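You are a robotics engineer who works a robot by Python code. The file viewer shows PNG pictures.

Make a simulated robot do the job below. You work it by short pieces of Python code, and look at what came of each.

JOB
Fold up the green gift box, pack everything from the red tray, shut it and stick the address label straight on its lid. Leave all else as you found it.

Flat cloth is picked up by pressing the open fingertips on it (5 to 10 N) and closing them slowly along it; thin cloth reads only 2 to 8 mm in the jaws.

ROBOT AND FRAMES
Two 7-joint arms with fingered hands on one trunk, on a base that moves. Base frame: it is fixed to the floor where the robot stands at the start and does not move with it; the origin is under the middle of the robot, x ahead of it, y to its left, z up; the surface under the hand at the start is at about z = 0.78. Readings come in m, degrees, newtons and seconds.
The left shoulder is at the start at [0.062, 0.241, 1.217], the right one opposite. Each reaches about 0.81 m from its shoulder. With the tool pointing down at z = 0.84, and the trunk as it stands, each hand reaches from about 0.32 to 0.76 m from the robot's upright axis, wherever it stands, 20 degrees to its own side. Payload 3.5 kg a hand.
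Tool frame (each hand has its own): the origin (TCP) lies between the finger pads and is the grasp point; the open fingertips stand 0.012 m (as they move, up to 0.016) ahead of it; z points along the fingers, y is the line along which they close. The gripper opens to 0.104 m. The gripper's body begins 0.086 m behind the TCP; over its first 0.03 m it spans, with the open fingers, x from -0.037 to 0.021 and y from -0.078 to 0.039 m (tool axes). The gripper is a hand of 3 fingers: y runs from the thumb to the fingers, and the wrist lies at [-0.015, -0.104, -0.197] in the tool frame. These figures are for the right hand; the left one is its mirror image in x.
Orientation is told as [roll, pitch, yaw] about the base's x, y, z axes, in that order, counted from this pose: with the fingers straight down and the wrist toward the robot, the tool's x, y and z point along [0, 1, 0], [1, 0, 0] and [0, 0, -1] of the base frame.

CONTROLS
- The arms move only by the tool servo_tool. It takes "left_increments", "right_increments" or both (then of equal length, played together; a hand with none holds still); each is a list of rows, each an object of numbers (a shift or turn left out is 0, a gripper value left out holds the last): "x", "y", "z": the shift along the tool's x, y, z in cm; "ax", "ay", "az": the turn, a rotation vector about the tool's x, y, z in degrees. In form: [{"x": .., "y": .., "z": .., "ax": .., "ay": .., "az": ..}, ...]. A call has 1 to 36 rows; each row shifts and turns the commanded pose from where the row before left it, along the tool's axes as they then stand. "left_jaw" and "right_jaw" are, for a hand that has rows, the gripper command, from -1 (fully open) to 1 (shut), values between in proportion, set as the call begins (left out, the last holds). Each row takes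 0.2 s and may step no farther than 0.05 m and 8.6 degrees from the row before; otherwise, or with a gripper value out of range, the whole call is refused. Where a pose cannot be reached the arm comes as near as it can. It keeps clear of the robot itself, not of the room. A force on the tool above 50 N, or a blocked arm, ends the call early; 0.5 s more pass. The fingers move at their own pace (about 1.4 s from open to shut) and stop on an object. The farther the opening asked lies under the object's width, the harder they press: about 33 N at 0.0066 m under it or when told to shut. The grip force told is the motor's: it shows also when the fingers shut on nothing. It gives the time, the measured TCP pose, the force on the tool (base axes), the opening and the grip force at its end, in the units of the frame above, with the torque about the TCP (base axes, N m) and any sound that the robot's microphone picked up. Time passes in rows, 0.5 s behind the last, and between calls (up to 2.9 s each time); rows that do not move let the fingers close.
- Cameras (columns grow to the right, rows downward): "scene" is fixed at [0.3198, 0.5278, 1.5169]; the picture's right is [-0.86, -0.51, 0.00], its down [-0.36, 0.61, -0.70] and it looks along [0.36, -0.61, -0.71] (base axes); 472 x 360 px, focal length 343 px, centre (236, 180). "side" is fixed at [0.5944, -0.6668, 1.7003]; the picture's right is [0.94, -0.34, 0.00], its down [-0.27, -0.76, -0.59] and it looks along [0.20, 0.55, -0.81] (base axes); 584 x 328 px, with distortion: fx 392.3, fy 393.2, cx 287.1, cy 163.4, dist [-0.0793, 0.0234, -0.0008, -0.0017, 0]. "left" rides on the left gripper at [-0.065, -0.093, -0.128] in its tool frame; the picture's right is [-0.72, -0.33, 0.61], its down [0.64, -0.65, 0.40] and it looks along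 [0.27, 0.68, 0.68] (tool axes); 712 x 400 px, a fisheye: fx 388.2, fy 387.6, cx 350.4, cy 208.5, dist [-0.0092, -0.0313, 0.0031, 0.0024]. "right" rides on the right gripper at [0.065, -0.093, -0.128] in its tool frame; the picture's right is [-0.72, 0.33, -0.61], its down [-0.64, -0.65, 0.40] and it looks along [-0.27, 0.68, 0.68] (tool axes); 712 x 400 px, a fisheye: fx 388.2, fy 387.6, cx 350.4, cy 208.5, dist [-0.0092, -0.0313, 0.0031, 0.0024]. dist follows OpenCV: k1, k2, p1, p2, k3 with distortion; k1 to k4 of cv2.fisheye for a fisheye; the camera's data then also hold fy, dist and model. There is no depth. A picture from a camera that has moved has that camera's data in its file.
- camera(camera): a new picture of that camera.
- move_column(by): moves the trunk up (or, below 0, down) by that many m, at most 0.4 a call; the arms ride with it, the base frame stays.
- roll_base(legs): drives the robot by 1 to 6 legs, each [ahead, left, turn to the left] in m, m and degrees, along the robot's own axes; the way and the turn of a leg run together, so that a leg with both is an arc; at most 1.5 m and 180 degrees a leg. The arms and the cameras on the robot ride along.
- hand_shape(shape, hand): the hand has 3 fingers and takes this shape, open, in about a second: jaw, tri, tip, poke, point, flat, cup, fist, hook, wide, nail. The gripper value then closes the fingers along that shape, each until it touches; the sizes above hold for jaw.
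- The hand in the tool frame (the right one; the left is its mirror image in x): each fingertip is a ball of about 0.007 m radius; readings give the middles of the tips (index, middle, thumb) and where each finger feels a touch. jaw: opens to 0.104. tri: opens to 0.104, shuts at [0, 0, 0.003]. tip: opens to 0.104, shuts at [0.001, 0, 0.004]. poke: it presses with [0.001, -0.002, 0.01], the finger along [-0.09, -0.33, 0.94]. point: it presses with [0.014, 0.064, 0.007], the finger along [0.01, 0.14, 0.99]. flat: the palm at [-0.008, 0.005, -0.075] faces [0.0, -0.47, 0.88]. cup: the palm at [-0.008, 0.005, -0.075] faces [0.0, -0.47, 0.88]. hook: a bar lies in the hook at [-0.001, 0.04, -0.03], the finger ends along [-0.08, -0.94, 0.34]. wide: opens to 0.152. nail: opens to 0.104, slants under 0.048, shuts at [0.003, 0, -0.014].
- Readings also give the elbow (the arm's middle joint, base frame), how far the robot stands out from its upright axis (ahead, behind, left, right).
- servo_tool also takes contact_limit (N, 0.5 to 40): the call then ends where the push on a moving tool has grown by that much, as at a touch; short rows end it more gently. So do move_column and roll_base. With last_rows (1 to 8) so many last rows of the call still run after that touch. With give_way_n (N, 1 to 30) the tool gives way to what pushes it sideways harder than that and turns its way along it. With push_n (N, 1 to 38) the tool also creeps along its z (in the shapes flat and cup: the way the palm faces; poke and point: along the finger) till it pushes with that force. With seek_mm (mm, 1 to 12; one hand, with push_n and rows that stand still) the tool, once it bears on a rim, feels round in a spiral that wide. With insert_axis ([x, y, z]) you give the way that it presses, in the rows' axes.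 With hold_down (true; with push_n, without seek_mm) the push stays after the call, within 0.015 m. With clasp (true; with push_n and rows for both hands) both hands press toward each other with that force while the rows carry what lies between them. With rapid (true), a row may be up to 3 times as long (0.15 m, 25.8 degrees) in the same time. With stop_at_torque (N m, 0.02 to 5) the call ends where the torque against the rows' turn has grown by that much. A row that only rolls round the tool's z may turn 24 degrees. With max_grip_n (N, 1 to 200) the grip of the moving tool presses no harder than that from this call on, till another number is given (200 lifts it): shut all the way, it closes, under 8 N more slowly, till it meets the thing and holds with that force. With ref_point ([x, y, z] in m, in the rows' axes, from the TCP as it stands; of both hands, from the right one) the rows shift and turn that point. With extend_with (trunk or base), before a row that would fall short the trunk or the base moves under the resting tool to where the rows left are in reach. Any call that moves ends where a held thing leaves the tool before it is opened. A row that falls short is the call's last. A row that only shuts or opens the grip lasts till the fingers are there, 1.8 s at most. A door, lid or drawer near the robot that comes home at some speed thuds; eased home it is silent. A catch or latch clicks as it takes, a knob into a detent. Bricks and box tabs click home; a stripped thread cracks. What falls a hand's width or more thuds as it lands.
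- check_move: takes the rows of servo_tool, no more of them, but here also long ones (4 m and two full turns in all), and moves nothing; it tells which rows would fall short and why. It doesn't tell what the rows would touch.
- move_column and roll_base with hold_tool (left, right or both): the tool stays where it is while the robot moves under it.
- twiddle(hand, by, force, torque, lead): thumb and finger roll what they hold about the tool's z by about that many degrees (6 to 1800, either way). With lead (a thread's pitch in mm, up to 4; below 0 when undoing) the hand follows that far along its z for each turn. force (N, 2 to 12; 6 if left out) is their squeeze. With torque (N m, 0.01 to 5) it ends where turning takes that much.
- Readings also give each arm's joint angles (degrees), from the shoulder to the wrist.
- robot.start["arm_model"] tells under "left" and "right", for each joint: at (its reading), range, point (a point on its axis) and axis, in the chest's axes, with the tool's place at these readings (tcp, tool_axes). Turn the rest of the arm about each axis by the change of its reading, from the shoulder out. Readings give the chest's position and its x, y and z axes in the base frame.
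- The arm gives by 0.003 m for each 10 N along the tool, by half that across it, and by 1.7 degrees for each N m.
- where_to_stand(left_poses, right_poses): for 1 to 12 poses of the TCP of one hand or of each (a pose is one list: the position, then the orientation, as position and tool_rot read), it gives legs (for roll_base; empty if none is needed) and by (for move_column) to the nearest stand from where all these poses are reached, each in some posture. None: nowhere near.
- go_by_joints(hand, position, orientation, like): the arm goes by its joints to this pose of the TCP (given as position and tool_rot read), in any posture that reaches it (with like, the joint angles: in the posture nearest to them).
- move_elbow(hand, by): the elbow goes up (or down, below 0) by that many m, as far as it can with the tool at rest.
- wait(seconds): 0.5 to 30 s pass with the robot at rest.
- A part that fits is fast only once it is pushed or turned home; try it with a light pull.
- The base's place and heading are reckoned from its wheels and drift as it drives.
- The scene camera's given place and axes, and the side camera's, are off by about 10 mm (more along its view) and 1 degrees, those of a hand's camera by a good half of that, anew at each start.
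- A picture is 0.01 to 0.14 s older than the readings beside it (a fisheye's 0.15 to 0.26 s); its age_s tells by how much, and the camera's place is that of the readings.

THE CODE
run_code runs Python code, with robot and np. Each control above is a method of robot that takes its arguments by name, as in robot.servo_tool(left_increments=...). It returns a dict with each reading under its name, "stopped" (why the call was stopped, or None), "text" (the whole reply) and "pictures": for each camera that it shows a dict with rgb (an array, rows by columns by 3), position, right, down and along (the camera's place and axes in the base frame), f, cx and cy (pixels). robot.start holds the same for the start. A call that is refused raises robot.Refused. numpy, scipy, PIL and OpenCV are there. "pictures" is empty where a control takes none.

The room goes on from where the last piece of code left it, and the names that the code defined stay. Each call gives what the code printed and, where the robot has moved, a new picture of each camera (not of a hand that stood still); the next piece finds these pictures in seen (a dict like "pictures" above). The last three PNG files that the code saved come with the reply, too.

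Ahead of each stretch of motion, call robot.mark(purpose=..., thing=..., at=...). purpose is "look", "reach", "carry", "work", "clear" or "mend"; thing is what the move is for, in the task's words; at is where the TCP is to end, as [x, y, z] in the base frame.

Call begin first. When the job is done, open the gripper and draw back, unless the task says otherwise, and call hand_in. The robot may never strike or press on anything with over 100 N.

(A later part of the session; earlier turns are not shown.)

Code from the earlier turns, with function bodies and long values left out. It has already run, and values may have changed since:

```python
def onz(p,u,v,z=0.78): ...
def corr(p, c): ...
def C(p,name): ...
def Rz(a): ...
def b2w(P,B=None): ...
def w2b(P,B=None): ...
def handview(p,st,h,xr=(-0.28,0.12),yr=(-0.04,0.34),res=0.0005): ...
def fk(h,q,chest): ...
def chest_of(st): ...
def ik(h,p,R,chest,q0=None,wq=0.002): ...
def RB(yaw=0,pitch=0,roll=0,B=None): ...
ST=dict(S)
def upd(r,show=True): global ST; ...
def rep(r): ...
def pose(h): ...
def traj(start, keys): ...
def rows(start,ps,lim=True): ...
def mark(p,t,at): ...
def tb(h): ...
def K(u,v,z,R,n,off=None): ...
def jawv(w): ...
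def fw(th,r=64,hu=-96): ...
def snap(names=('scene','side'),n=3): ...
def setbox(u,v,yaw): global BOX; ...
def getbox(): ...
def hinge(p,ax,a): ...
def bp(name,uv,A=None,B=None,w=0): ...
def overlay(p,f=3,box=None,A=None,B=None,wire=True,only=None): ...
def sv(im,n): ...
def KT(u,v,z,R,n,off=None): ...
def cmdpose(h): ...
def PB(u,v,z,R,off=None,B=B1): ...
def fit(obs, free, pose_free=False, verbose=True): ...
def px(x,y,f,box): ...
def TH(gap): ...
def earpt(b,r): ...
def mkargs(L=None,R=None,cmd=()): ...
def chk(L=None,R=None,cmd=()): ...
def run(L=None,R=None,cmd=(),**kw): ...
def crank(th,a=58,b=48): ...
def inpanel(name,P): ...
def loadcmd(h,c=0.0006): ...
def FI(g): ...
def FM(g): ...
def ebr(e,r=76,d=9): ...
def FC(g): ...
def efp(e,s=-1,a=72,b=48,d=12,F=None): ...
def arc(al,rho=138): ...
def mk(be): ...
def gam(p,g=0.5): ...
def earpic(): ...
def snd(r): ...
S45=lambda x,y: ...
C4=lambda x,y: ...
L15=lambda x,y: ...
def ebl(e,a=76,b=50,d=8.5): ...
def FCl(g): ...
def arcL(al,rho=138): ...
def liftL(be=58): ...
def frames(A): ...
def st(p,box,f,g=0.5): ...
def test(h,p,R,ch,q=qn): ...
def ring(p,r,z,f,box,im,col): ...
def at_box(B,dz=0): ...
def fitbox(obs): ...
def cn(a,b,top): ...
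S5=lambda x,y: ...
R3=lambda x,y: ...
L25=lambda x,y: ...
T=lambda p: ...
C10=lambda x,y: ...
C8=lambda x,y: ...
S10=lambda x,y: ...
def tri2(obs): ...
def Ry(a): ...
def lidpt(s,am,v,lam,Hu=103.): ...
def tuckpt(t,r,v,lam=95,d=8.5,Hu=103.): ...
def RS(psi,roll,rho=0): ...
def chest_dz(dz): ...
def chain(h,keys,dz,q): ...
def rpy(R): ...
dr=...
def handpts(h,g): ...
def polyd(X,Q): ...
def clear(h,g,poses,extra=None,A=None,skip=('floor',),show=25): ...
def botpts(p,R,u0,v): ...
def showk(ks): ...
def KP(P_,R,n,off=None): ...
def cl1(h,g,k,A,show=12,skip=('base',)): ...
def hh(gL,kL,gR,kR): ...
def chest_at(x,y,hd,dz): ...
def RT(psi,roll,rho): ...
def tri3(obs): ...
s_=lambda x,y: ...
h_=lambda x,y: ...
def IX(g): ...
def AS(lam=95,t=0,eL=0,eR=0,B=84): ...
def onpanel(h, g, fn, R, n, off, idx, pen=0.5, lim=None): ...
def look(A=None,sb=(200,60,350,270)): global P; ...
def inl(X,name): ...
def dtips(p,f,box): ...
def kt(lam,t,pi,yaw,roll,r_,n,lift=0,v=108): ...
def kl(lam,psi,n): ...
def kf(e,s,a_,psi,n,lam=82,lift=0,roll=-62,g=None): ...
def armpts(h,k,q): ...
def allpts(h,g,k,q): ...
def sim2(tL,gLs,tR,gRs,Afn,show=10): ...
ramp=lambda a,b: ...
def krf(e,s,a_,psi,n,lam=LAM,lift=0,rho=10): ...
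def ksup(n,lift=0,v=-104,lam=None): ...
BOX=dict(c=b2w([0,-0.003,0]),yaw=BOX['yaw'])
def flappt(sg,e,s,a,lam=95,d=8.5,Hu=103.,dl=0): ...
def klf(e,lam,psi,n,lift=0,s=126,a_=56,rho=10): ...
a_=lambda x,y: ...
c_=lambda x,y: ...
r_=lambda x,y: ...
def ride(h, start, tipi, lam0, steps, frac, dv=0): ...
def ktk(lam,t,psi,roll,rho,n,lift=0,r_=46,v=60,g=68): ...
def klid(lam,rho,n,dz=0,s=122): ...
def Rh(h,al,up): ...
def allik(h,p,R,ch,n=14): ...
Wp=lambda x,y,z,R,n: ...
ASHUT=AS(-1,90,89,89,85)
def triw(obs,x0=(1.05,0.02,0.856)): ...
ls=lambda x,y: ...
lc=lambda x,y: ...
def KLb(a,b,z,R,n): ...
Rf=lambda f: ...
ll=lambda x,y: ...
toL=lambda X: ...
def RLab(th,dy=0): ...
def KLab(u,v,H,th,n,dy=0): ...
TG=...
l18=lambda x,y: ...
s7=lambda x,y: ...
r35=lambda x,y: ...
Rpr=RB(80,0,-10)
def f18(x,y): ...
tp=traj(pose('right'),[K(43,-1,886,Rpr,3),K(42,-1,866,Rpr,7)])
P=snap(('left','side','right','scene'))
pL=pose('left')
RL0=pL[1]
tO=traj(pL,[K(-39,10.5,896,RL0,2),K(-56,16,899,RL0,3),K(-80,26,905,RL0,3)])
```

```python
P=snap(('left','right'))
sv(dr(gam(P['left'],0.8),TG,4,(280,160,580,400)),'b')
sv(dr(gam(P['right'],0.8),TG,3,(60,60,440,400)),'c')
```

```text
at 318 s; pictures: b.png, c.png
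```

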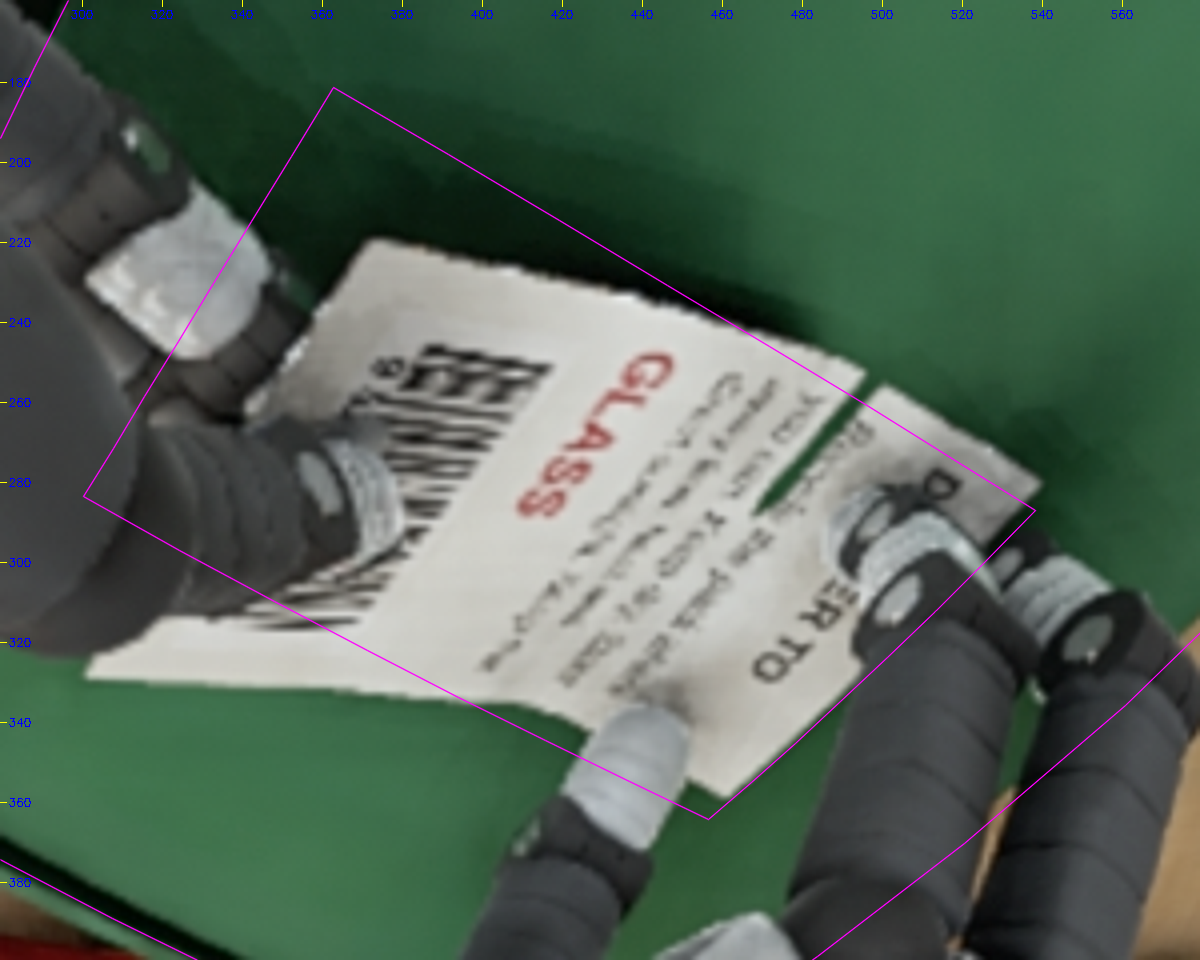

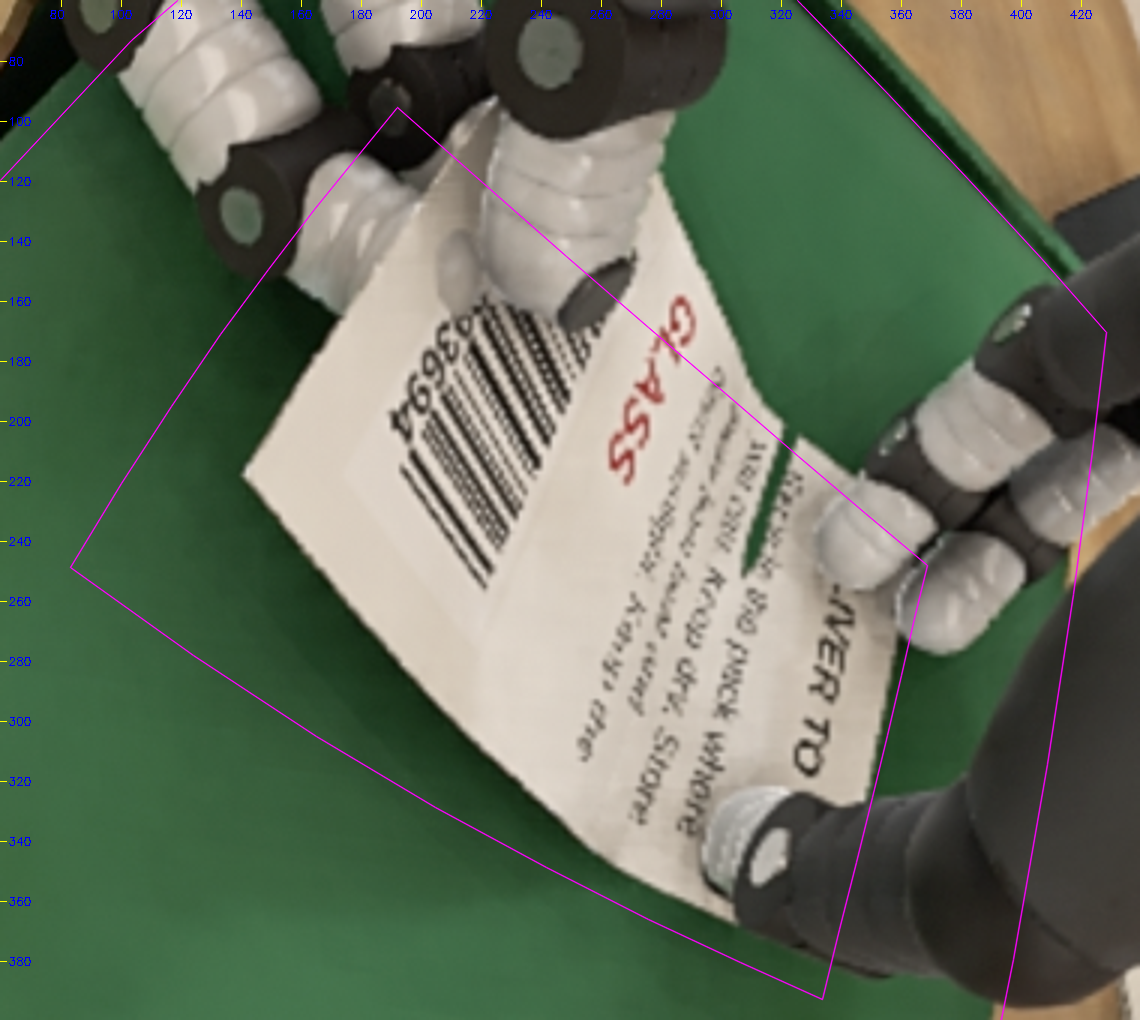

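```python
pL=pose('left');RL0=pL[1]
tO=traj(pL,[K(-38,8,896.5,RL0,2),K(-55,14,899,RL0,3),K(-82,26,906,RL0,3)])
mark('clear','address label',tO[-1][0])
r=run(tO,None,left_jaw=jawv(14),contact_limit=6)
print(tb('left'),tb('right'))
P=snap(('left','right'))
sv(dr(gam(P['left'],0.8),TG,1.8,(0,0,712,400)),'b')
sv(dr(gam(P['right'],0.8),TG,1.8,(0,0,712,400)),'c')
```

```text
t 319.5 stopped stopped in row 1 (left hand): the force on the tool changed by as much as was asked; the commanded pose now lies on the row's line, as far along as the tool got
  left box [-35.1   8.1 894.7] rot [ 18.6  55.1 178.7] F [ 1.7  0.6 -0.9] T [-0.04, -0.06, 0.0] w 0.0166 0.1 q [123, 63, -121, 127, -91, 52, 34]
  right box [ 4.170e+01 -2.000e-01  8.788e+02] rot [-9.8 -0.7 79.9] F [-0.3 -0.5  6.9] T [0.14, -0.05, 0.05] w 0.0372 0.0 q [119, -17, -129, 63, 114, -24, 6]
   left_touch : [None, [0.0117, 0.0083, 0.0027], None]
   right_still pressing with : 7
   right_touch : [[0.0105, 0.0263, 0.012], None, None]
   left joints allow a turn about the tool's z of : [70.0, -240.0]
   stopped in row 1 (left hand) : the force on the tool changed by as much as was asked; the commanded pose now lies on the row's line, as far along as the tool got
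[[-40.4  12.6 878. ]
 [-43.4  -3.5 882.2]
 [-23.4   6.9 905.9]] [[ 41.3  25.7 874.5]
 [ 57.3  22.5 876.6]
 [ 37.1 -25.3 875.4]]
at 319 s; pictures: scene, left, side, b.png, c.png
```

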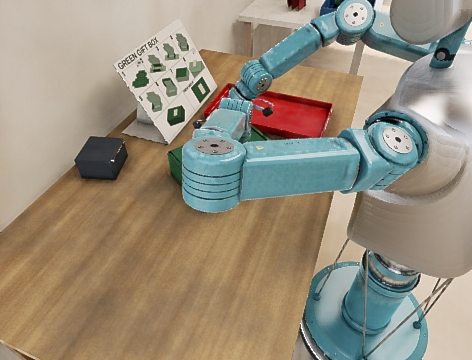

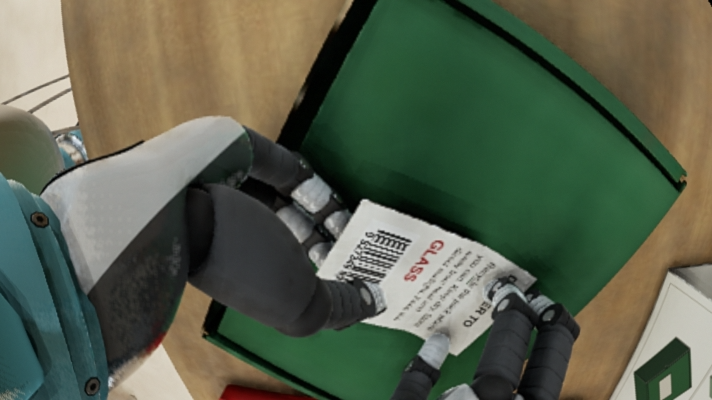

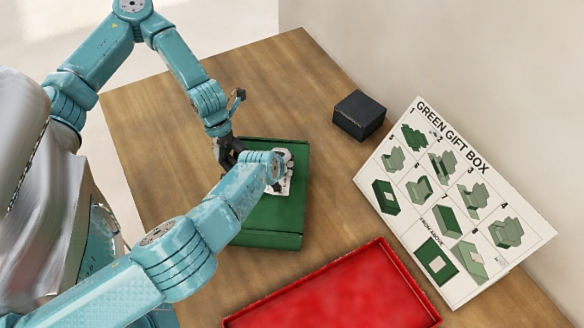

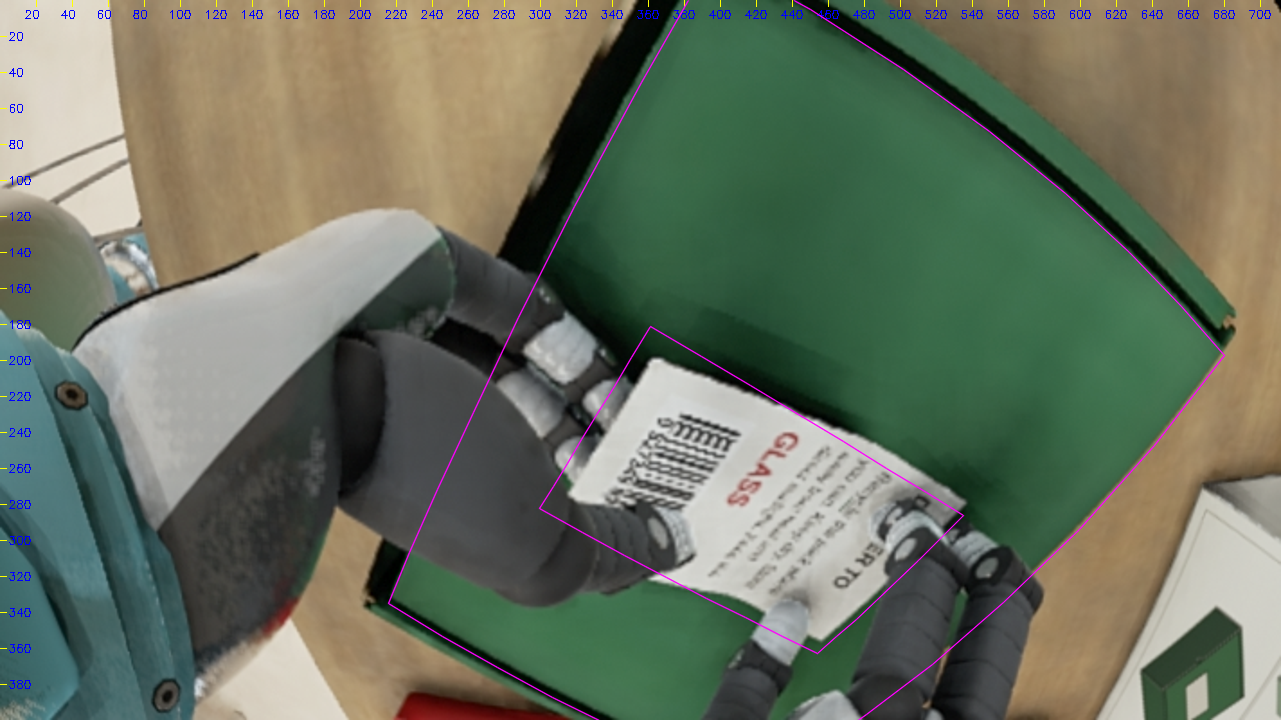

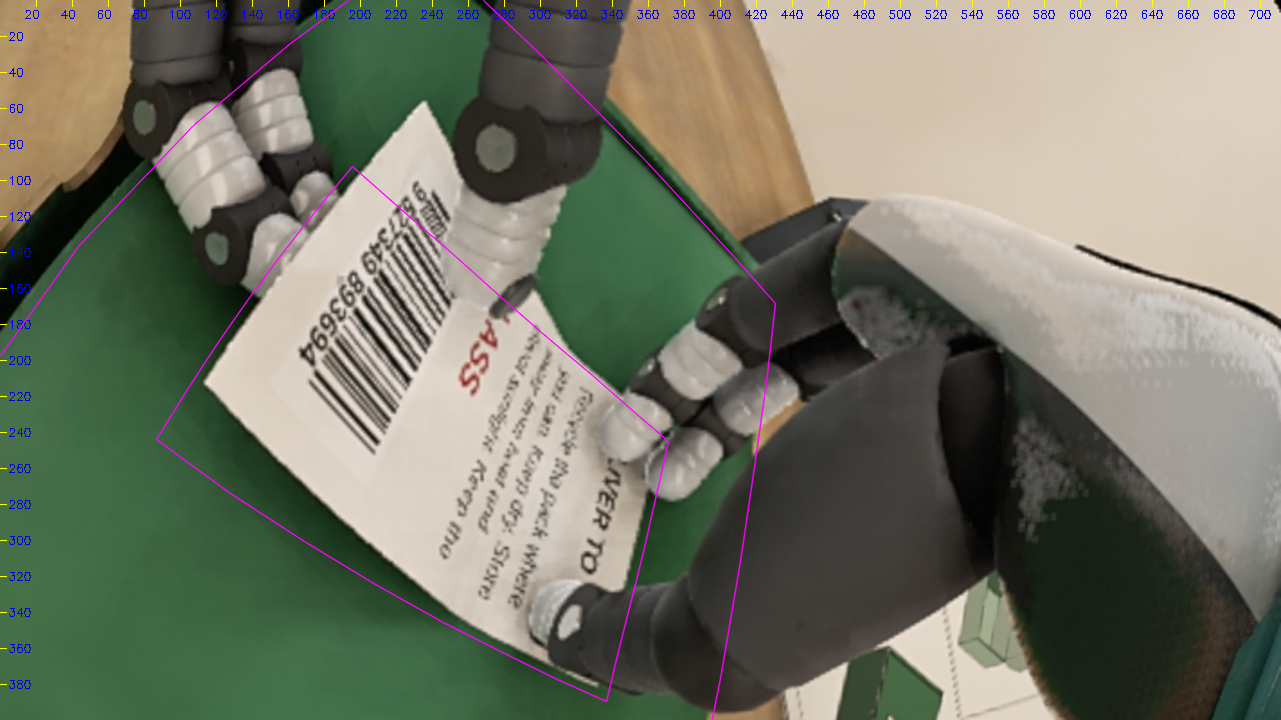

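```python
pL=pose('left');RL0=pL[1]
tO=traj(pL,[K(-55,9,898,RL0,4),K(-82,20,905,RL0,3)])
mark('clear','address label',tO[-1][0])
r=run(tO,None,contact_limit=6)
print(tb('left'),tb('right'))
P=snap(('left','right'))
sv(dr(gam(P['left'],0.8),TG,1.8,(0,0,712,400)),'b')
sv(dr(gam(P['right'],0.8),TG,1.8,(0,0,712,400)),'c')
```

```text
t 322.1 stopped None
  left box [-82.1  20.4 904.1] rot [ 18.7  55.1 178.7] F [-0.8 -0.  -0.2] T [0.0, -0.02, 0.0] w 0.0156 0.0 q [126, 74, -121, 136, -93, 58, 32]
  right box [4.070e+01 6.000e-01 8.777e+02] rot [-9.7 -0.7 79.9] F [-1.  -0.7  7. ] T [0.17, -0.02, 0.03] w 0.0365 0.1 q [119, -17, -129, 63, 114, -24, 6]
   right_still pressing with : 7
   right_touch : [[0.0098, 0.0263, 0.0123], None, None]
   left joints allow a turn about the tool's z of : [20.0, -210.0]
[[-85.6  24.4 889.4]
 [-90.4   8.8 891.6]
 [-70.4  19.2 915.3]] [[ 40.3  26.4 873.4]
 [ 56.3  23.2 875.5]
 [ 36.  -24.6 874.3]]
at 322 s; pictures: scene, left, side, b.png, c.png
```

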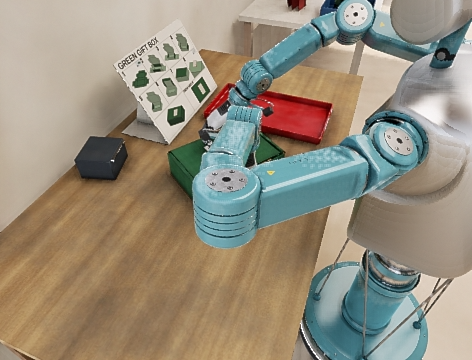

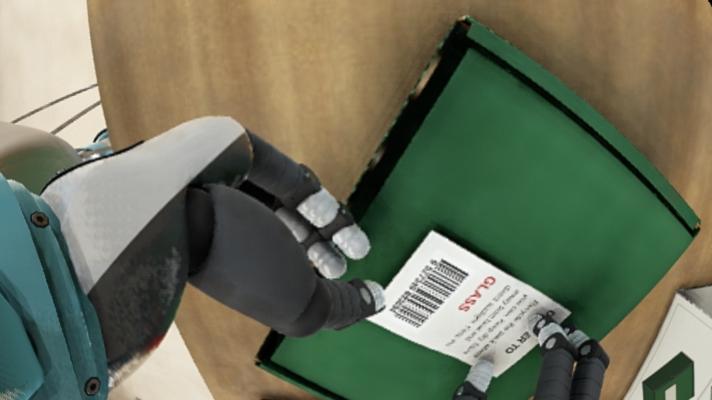

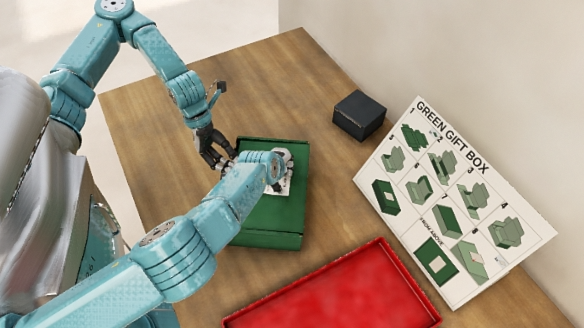

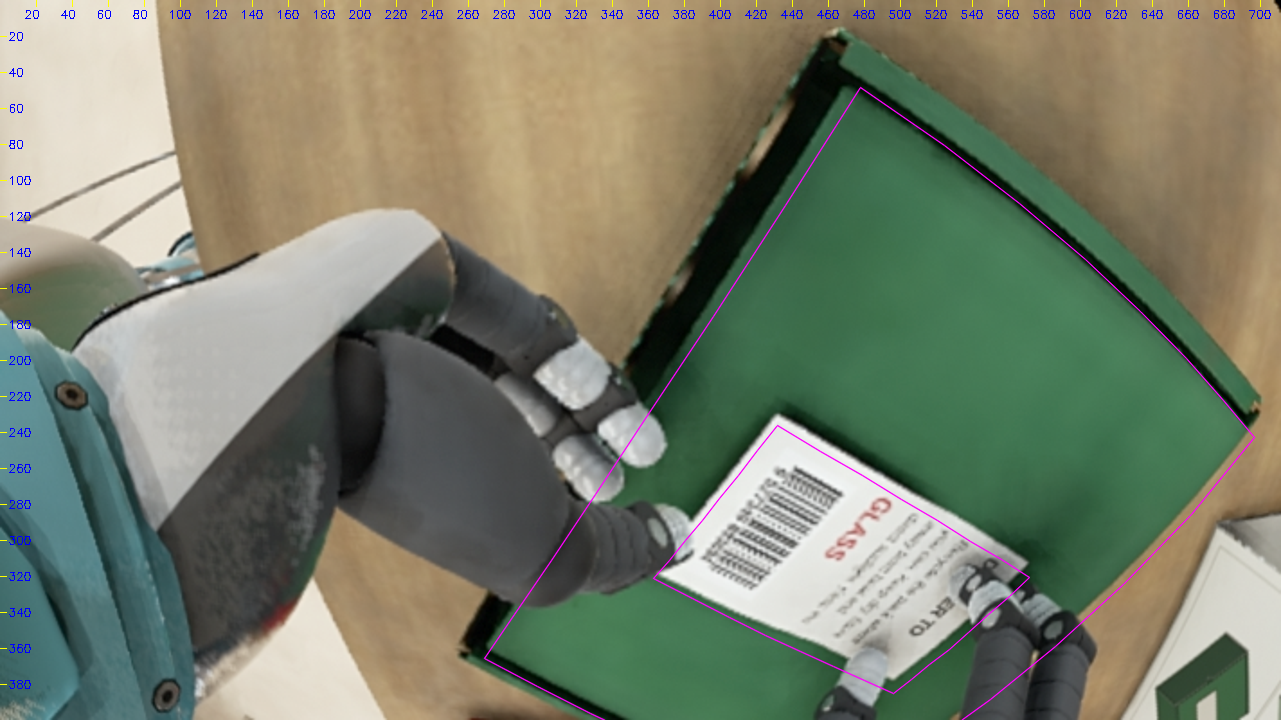

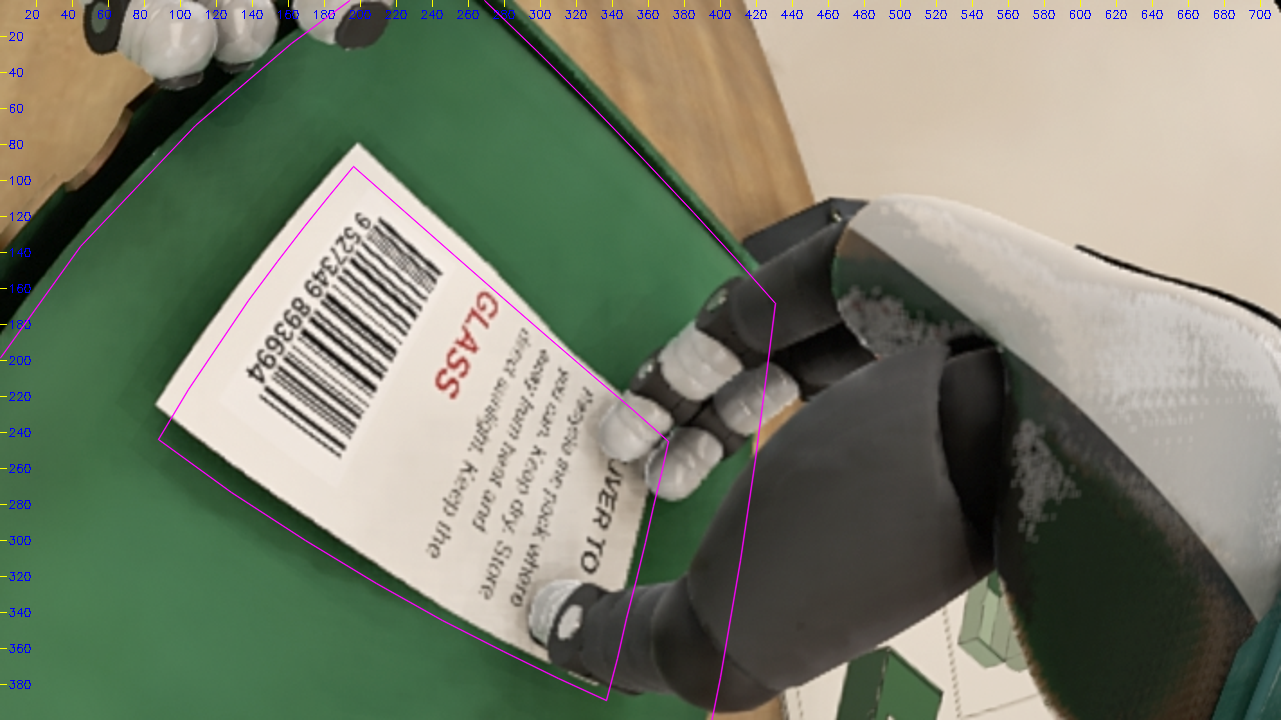

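```python
print('strip',(w2b(onz(P['left'],*l18(1027,558),0.865))*1000).round(1),(w2b(onz(P['left'],*l18(778,414),0.868))*1000).round(1))
pL=pose('left');RL0=pL[1]
tC=traj(pL,[K(-84,55,925,RL0,2),K(-70,190,990,RL0,5)])
Rp2=RB(80,1,-4)
tR=traj(pose('right'),[K(36,0,888,RB(80,0,-8.5),2),K(15,0,889,Rp2,3),K(14,0,884,Rp2,2)])
chk(tC,tR)
sim2(tC,lambda i:16+8*i,tR,lambda i:36,lambda i:ASHUT,show=8)
tt=np.array(ST['right_fingertips'])*1000
for R_ in (Rp2,RB(80,0,-4),RB(80,-1,-3)):
    print((tt@(Rz(-BOX['yaw'])@R_).T).round(1))
q=np.array(ST['right_joint angles'],float)
for u in (14,-12,-38):
    k=K(u,0,876,Rp2,1);q,e,_=allpts('right',36,k,q);print(u,q.round(),e)
```

```text
strip [ 55.7  43.6 865. ] [-53.4  42.5 868. ]
check: every row is in reach
0 [-83  34 913] [] [ 39   0 883] [('lid', [(0, 4), (12, 5), (6, 7)])] hh 84 [12, 4] 
1 [-84  55 925] [] [ 36   0 888] [] hh 79 [12, 4] 
2 [-83  80 938] [] [ 29   0 889] [] hh 77 [12, 4] 
3 [-80 112 954] [] [ 20   0 889] [] hh 86 [12, 4] 
4 [-76 145 969] [] [ 15   0 889] [] hh 109 [12, 4] 
5 [-73 173 982] [] [ 14   0 887] [('lid', [(0, 8)])] hh 135 [12, 5] 
6 [-70 190 990] [] [ 14   0 884] [('lid', [(0, 5), (6, 6), (12, 6)])] hh 152 [6, 4] 
[[ -1.   25.8  -4.5]
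 [ 15.2  22.6  -4.1]
 [ -4.9 -25.2  -2.6]]
[[ -1.   25.9  -4.1]
 [ 15.3  22.7  -3.6]
 [ -4.9 -25.1  -3. ]]
[[ -1.   25.9  -3.6]
 [ 15.2  22.8  -3.4]
 [ -5.  -25.1  -3.5]]
14 [ 110.  -12. -112.   64.   98.  -37.    9.] 7.781594965992597e-07
-12 [ 106.  -10. -105.   71.   84.  -43.   18.] 5.305768822777847e-07
-38 [ 102.   -9. -100.   76.   75.  -48.   25.] 4.945968731234111e-07
at 322 s; pictures: scene, side
```

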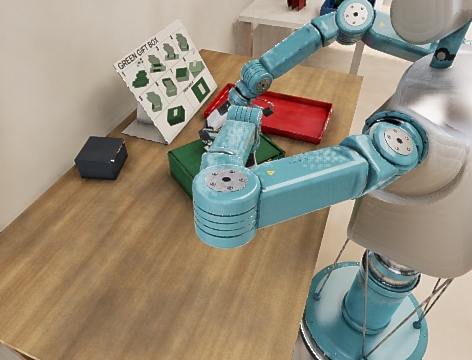

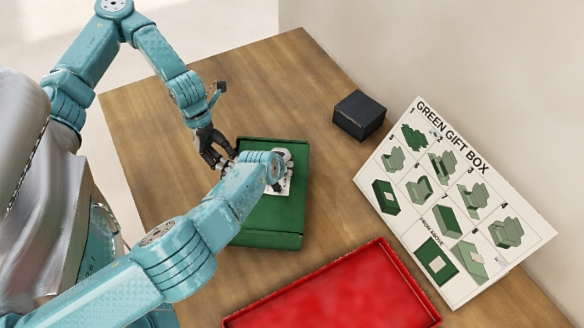

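```python
Rp2=RB(80,-1,-3)
tR=traj(pose('right'),[K(36,2,888,RB(80,-1,-8),2),K(15,3,889,Rp2,3),K(14,3,884,Rp2,2)])
assert chk(tC,tR)
mark('clear','address label',tC[-1][0])
r=run(tC,tR,left_jaw=jawv(70))
def dab(u,nxt,v=3,zlow=868):
    p=pose('right');z0=w2b(p[0])[2]*1000
    dn=[K(u,v,z,Rp2,1)[:2] for z in np.linspace(z0,zlow,5)[1:]]
    tail=[K(u,v,zlow-2.8,Rp2,1)[:2]]*2+[K(a,b,zlow+c,Rp2,1)[:2] for a,b,c in nxt]
    mark('work','address label',b2w(np.array([u,v,876])/1000.))
    return run(None,dn+tail,contact_limit=4,last_rows=len(tail))
P=snap(('left','right'))
sv(dr(gam(P['right'],0.8),TG,1.8,(0,0,712,400)),'c')
print(tb('right'))
```

```text
check: every row is in reach
t 324.0 stopped None
  left box [-70.8 190.5 990.1] rot [ 18.9  55.  178.7] F [0.1 0.7 0. ] T [0.01, -0.04, -0.03] w 0.069 0.1 q [134, 85, -111, 107, -72, 81, -6]
  right box [ 13.8   2.9 881.4] rot [-3.4 -0.3 80. ] F [-0.4  0.4  0.2] T [-0.03, 0.02, 0.0] w 0.0366 0.1 q [113, -12, -116, 65, 104, -33, 9]
   left joints allow a turn about the tool's z of : [210.0, -360.0]
   right joints allow a turn about the tool's z of : [60.0, -40.0]
[[ 12.9  28.7 877.5]
 [ 29.1  25.6 877.8]
 [  8.9 -22.2 878.2]]
at 324 s; pictures: scene, right, left, side, c.png
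```

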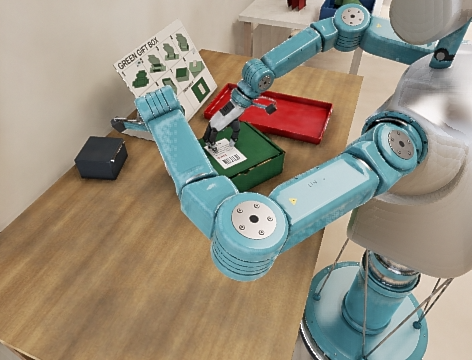

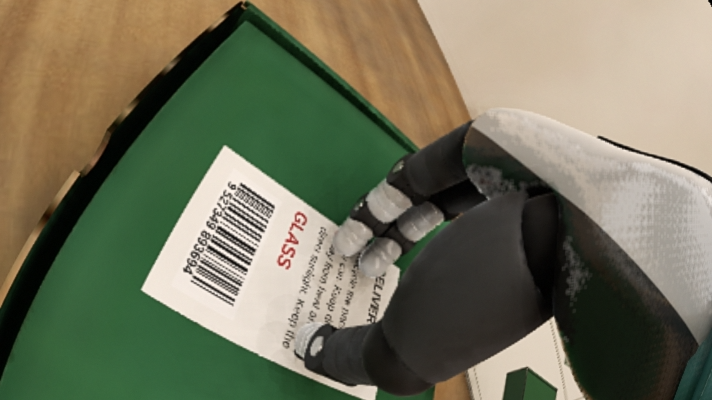

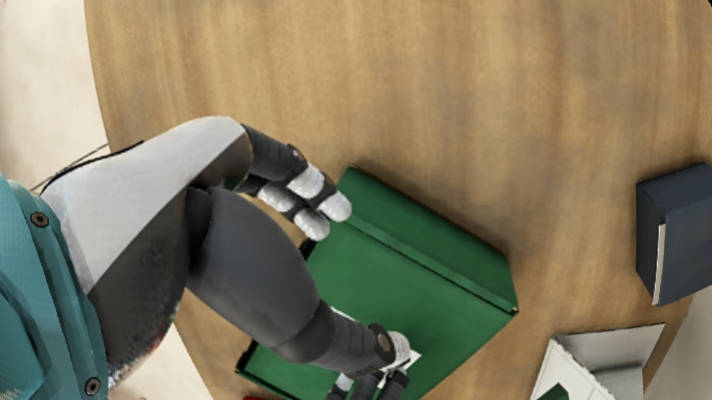

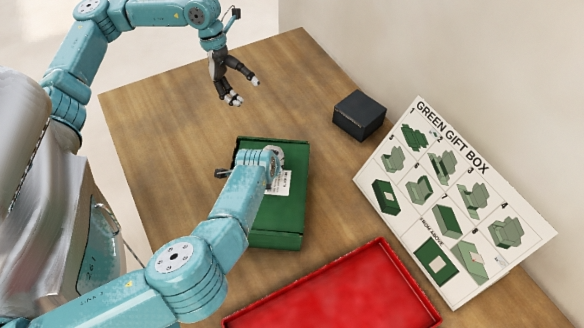

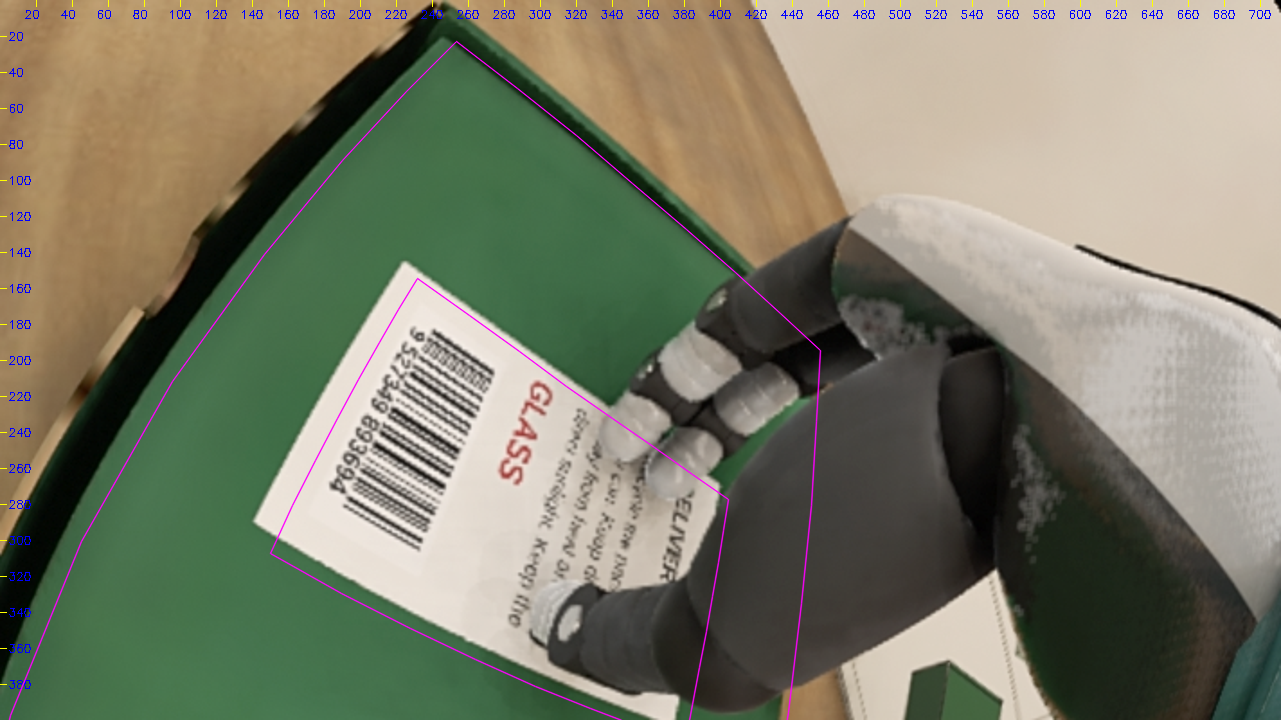

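```python
r=dab(14,[(10,3,6),(-6,3,9),(-12,3,7)])
print(tb('right'))
z=w2b(pose('right')[0])[2]*1000
assert 878<z<892
r=dab(-12,[(-16,3,6),(-32,3,9),(-38,3,7)])
print(tb('right'))
P=snap(('right',))
sv(dr(gam(P['right'],0.8),TG,1.8,(0,0,712,400)),'c')
```

```text
t 326.6 stopped None
  left box [-70.9 190.3 989.9] rot [ 18.7  55.  178.7] F [-0.2 -0.3  0.1] T [-0.03, 0.0, -0.02] w 0.069 0.0 q [134, 85, -111, 107, -72, 81, -6]
  right box [-1.020e+01  5.000e-01  8.853e+02] rot [-3.1 -0.9 80. ] F [-0.4  0.6 -0.3] T [0.02, -0.02, -0.01] w 0.0375 0.1 q [109, -9, -108, 72, 88, -38, 19]
   right joints allow a turn about the tool's z of : [60.0, -40.0]
   a touch in row 3; it went on from row 5 : 
[[-11.2  26.5 881.7]
 [  5.   23.3 881.9]
 [-15.2 -24.5 881.9]]
t 329.5 stopped None
  left box [-70.5 189.6 990. ] rot [ 18.7  55.  178.7] F [0.  0.1 0.9] T [-0.04, 0.0, -0.03] w 0.069 0.0 q [134, 85, -111, 107, -72, 81, -6]
  right box [-39.2   4.7 883.3] rot [-2.6 -1.3 80.1] F [-0.5  0.1  0.4] T [0.0, 0.02, 0.01] w 0.0353 0.0 q [102, -8, -98, 77, 74, -48, 25]
   right joints allow a turn about the tool's z of : [60.0, -50.0]
   a touch in row 4; it went on from row 5 : 
[[-40.2  30.7 879.9]
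 [-24.   27.5 880. ]
 [-44.1 -20.3 879.7]]
at 330 s; pictures: scene, right, side, c.png
```

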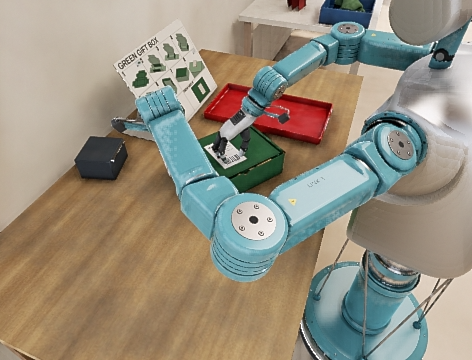

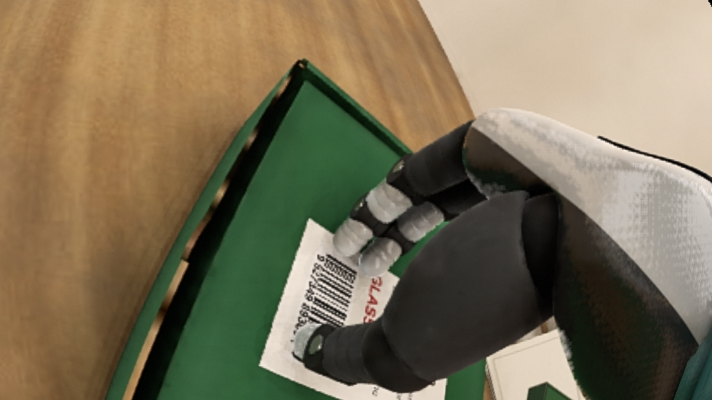

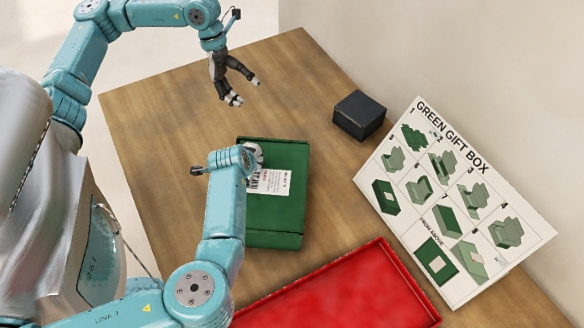

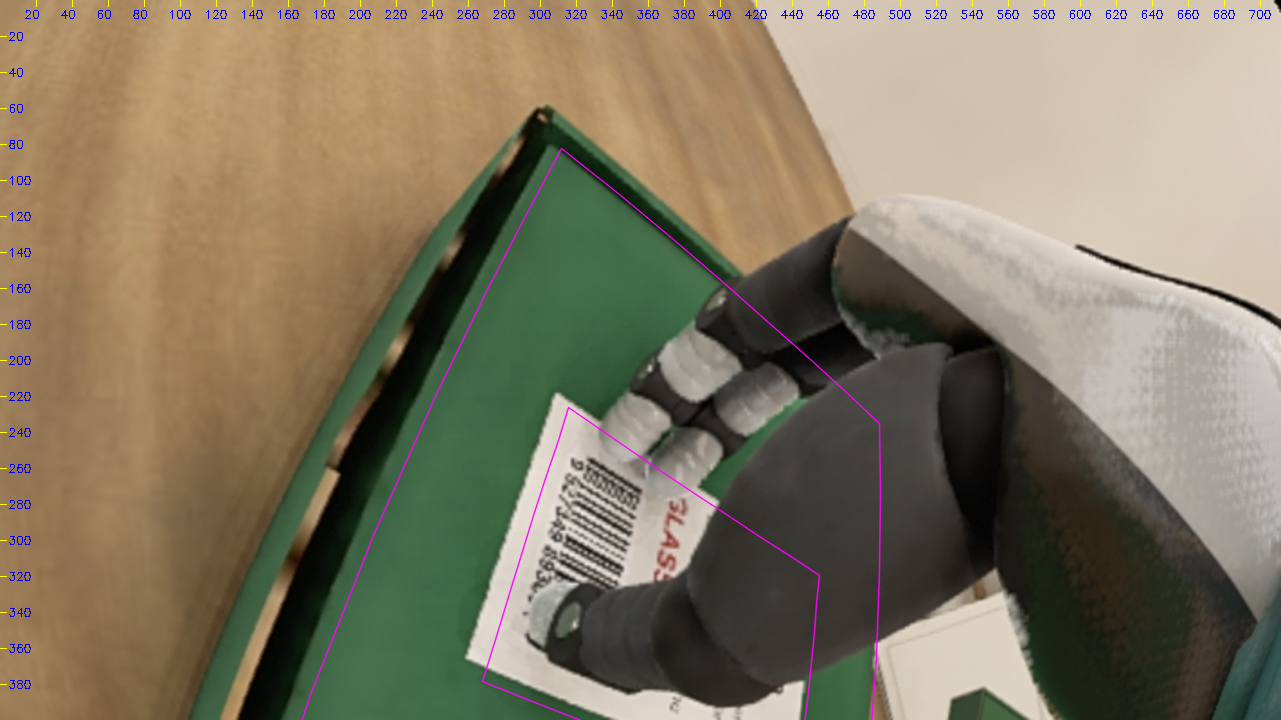

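```python
r=dab(-39,[(-39,2,8),(-39,-4,28),(-39,-14,45)])
print(tb('right'))
P=snap(('right','side','scene'))
sv(dr(gam(P['side'],0.8),TG,7,(205,120,325,260)),'a')
sv(overlay(gam(P['right'],0.8),1.8,(0,0,712,400),wire=False),'c')
```

```text
t 332.2 stopped None
  left box [-70.6 189.7 990.1] rot [ 18.7  55.  178.7] F [ 0.5  0.1 -0.4] T [-0.02, 0.03, -0.02] w 0.069 0.0 q [134, 85, -111, 107, -72, 81, -6]
  right box [-36.9 -14.1 921.2] rot [-3.1 -1.  80. ] F [ 0.  -0.5 -0.3] T [-0.02, 0.02, 0.0] w 0.035 0.0 q [100, -4, -88, 83, 71, -57, 24]
   right joints allow a turn about the tool's z of : [70.0, -60.0]
   a touch in row 4; it went on from row 5 : 
[[-37.9  11.8 917.6]
 [-21.7   8.6 917.8]
 [-41.9 -39.2 917.7]]
at 332 s; pictures: scene, right, side, a.png, c.png
```

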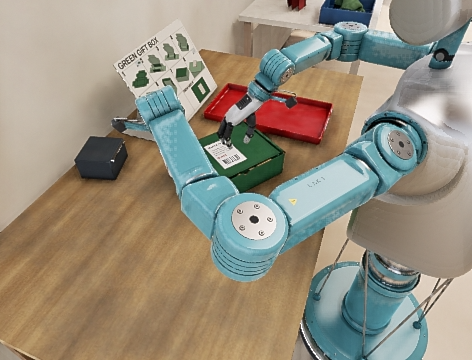

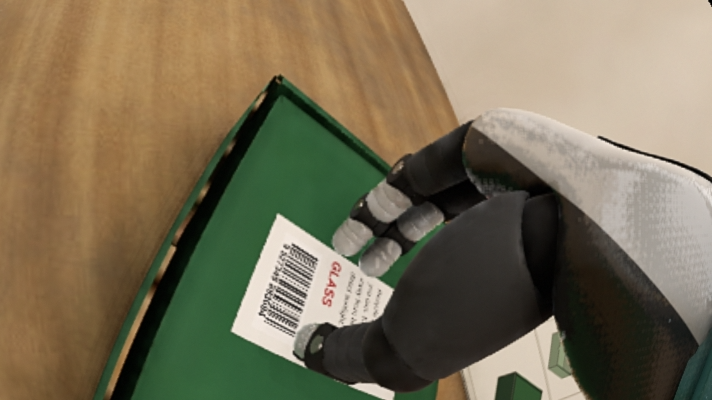

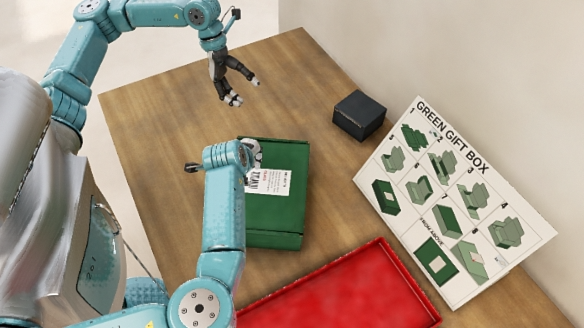

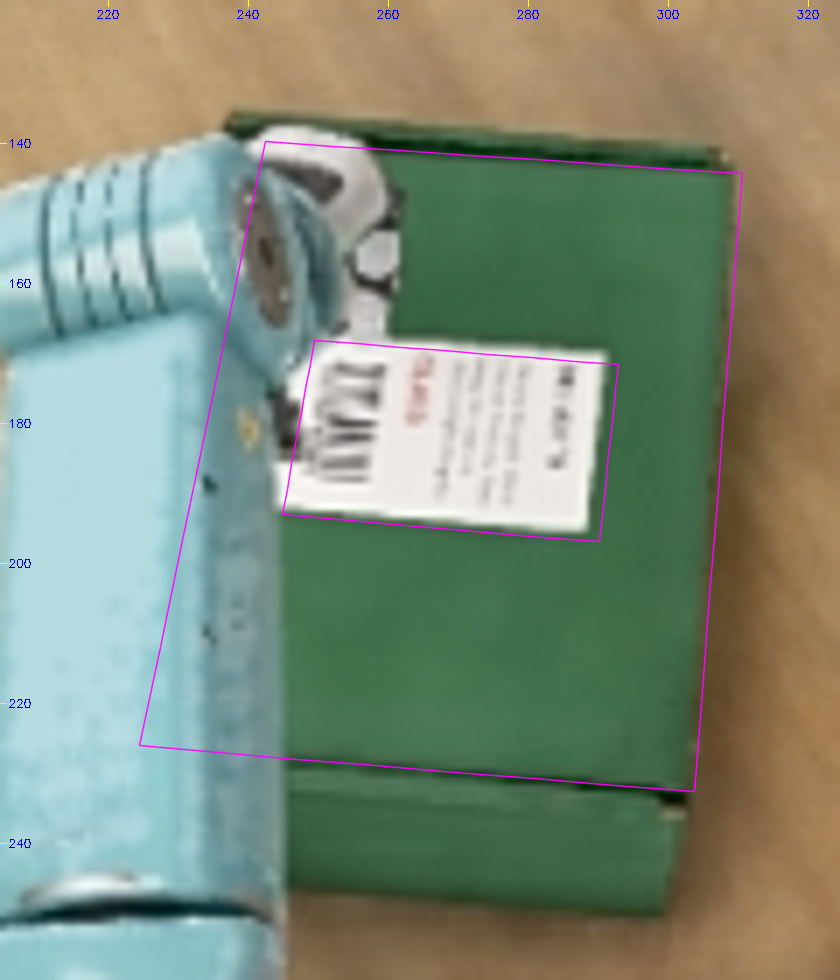

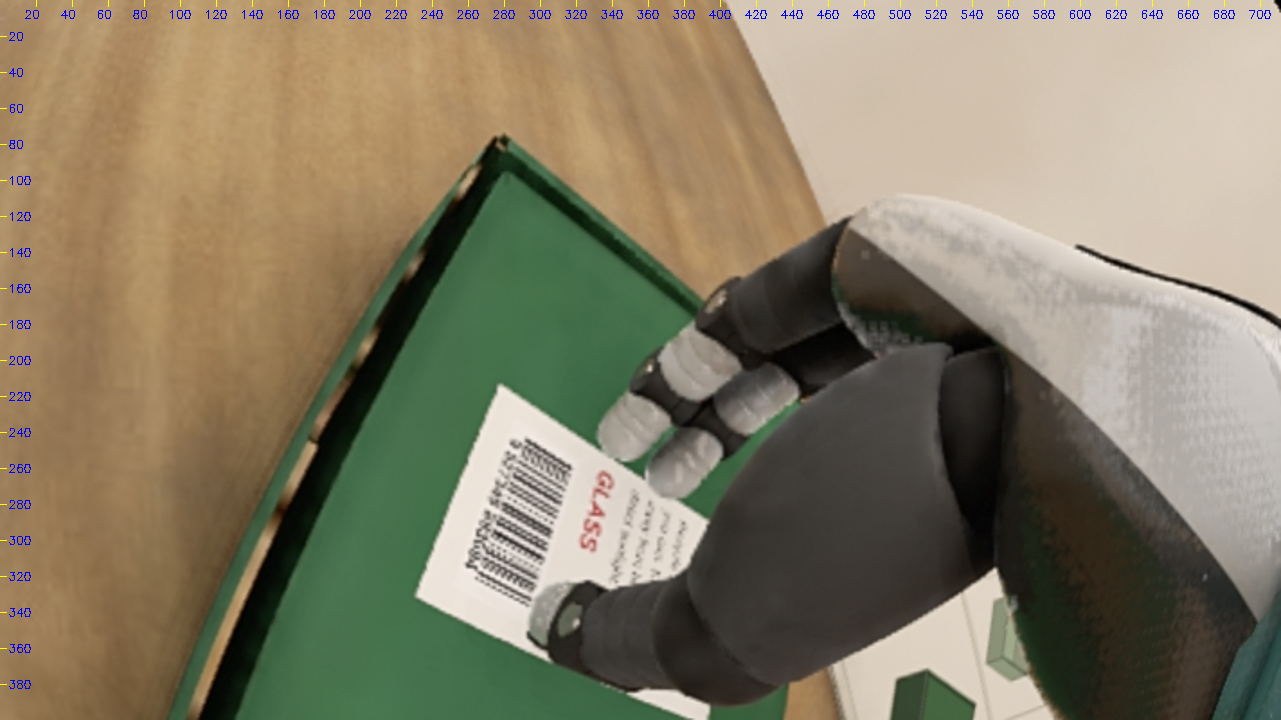

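```python
P=snap(('left','right','side','scene'),5)
sv(overlay(gam(P['scene'],0.8),10,(180,115,300,200),wire=False),'a')
sv(overlay(gam(P['left'],0.8),4,(230,150,530,400),wire=False),'b')
sv(overlay(gam(P['right'],0.8),5,(200,190,450,400),wire=False),'c')
```

```text
at 332 s; pictures: a.png, b.png, c.png
```

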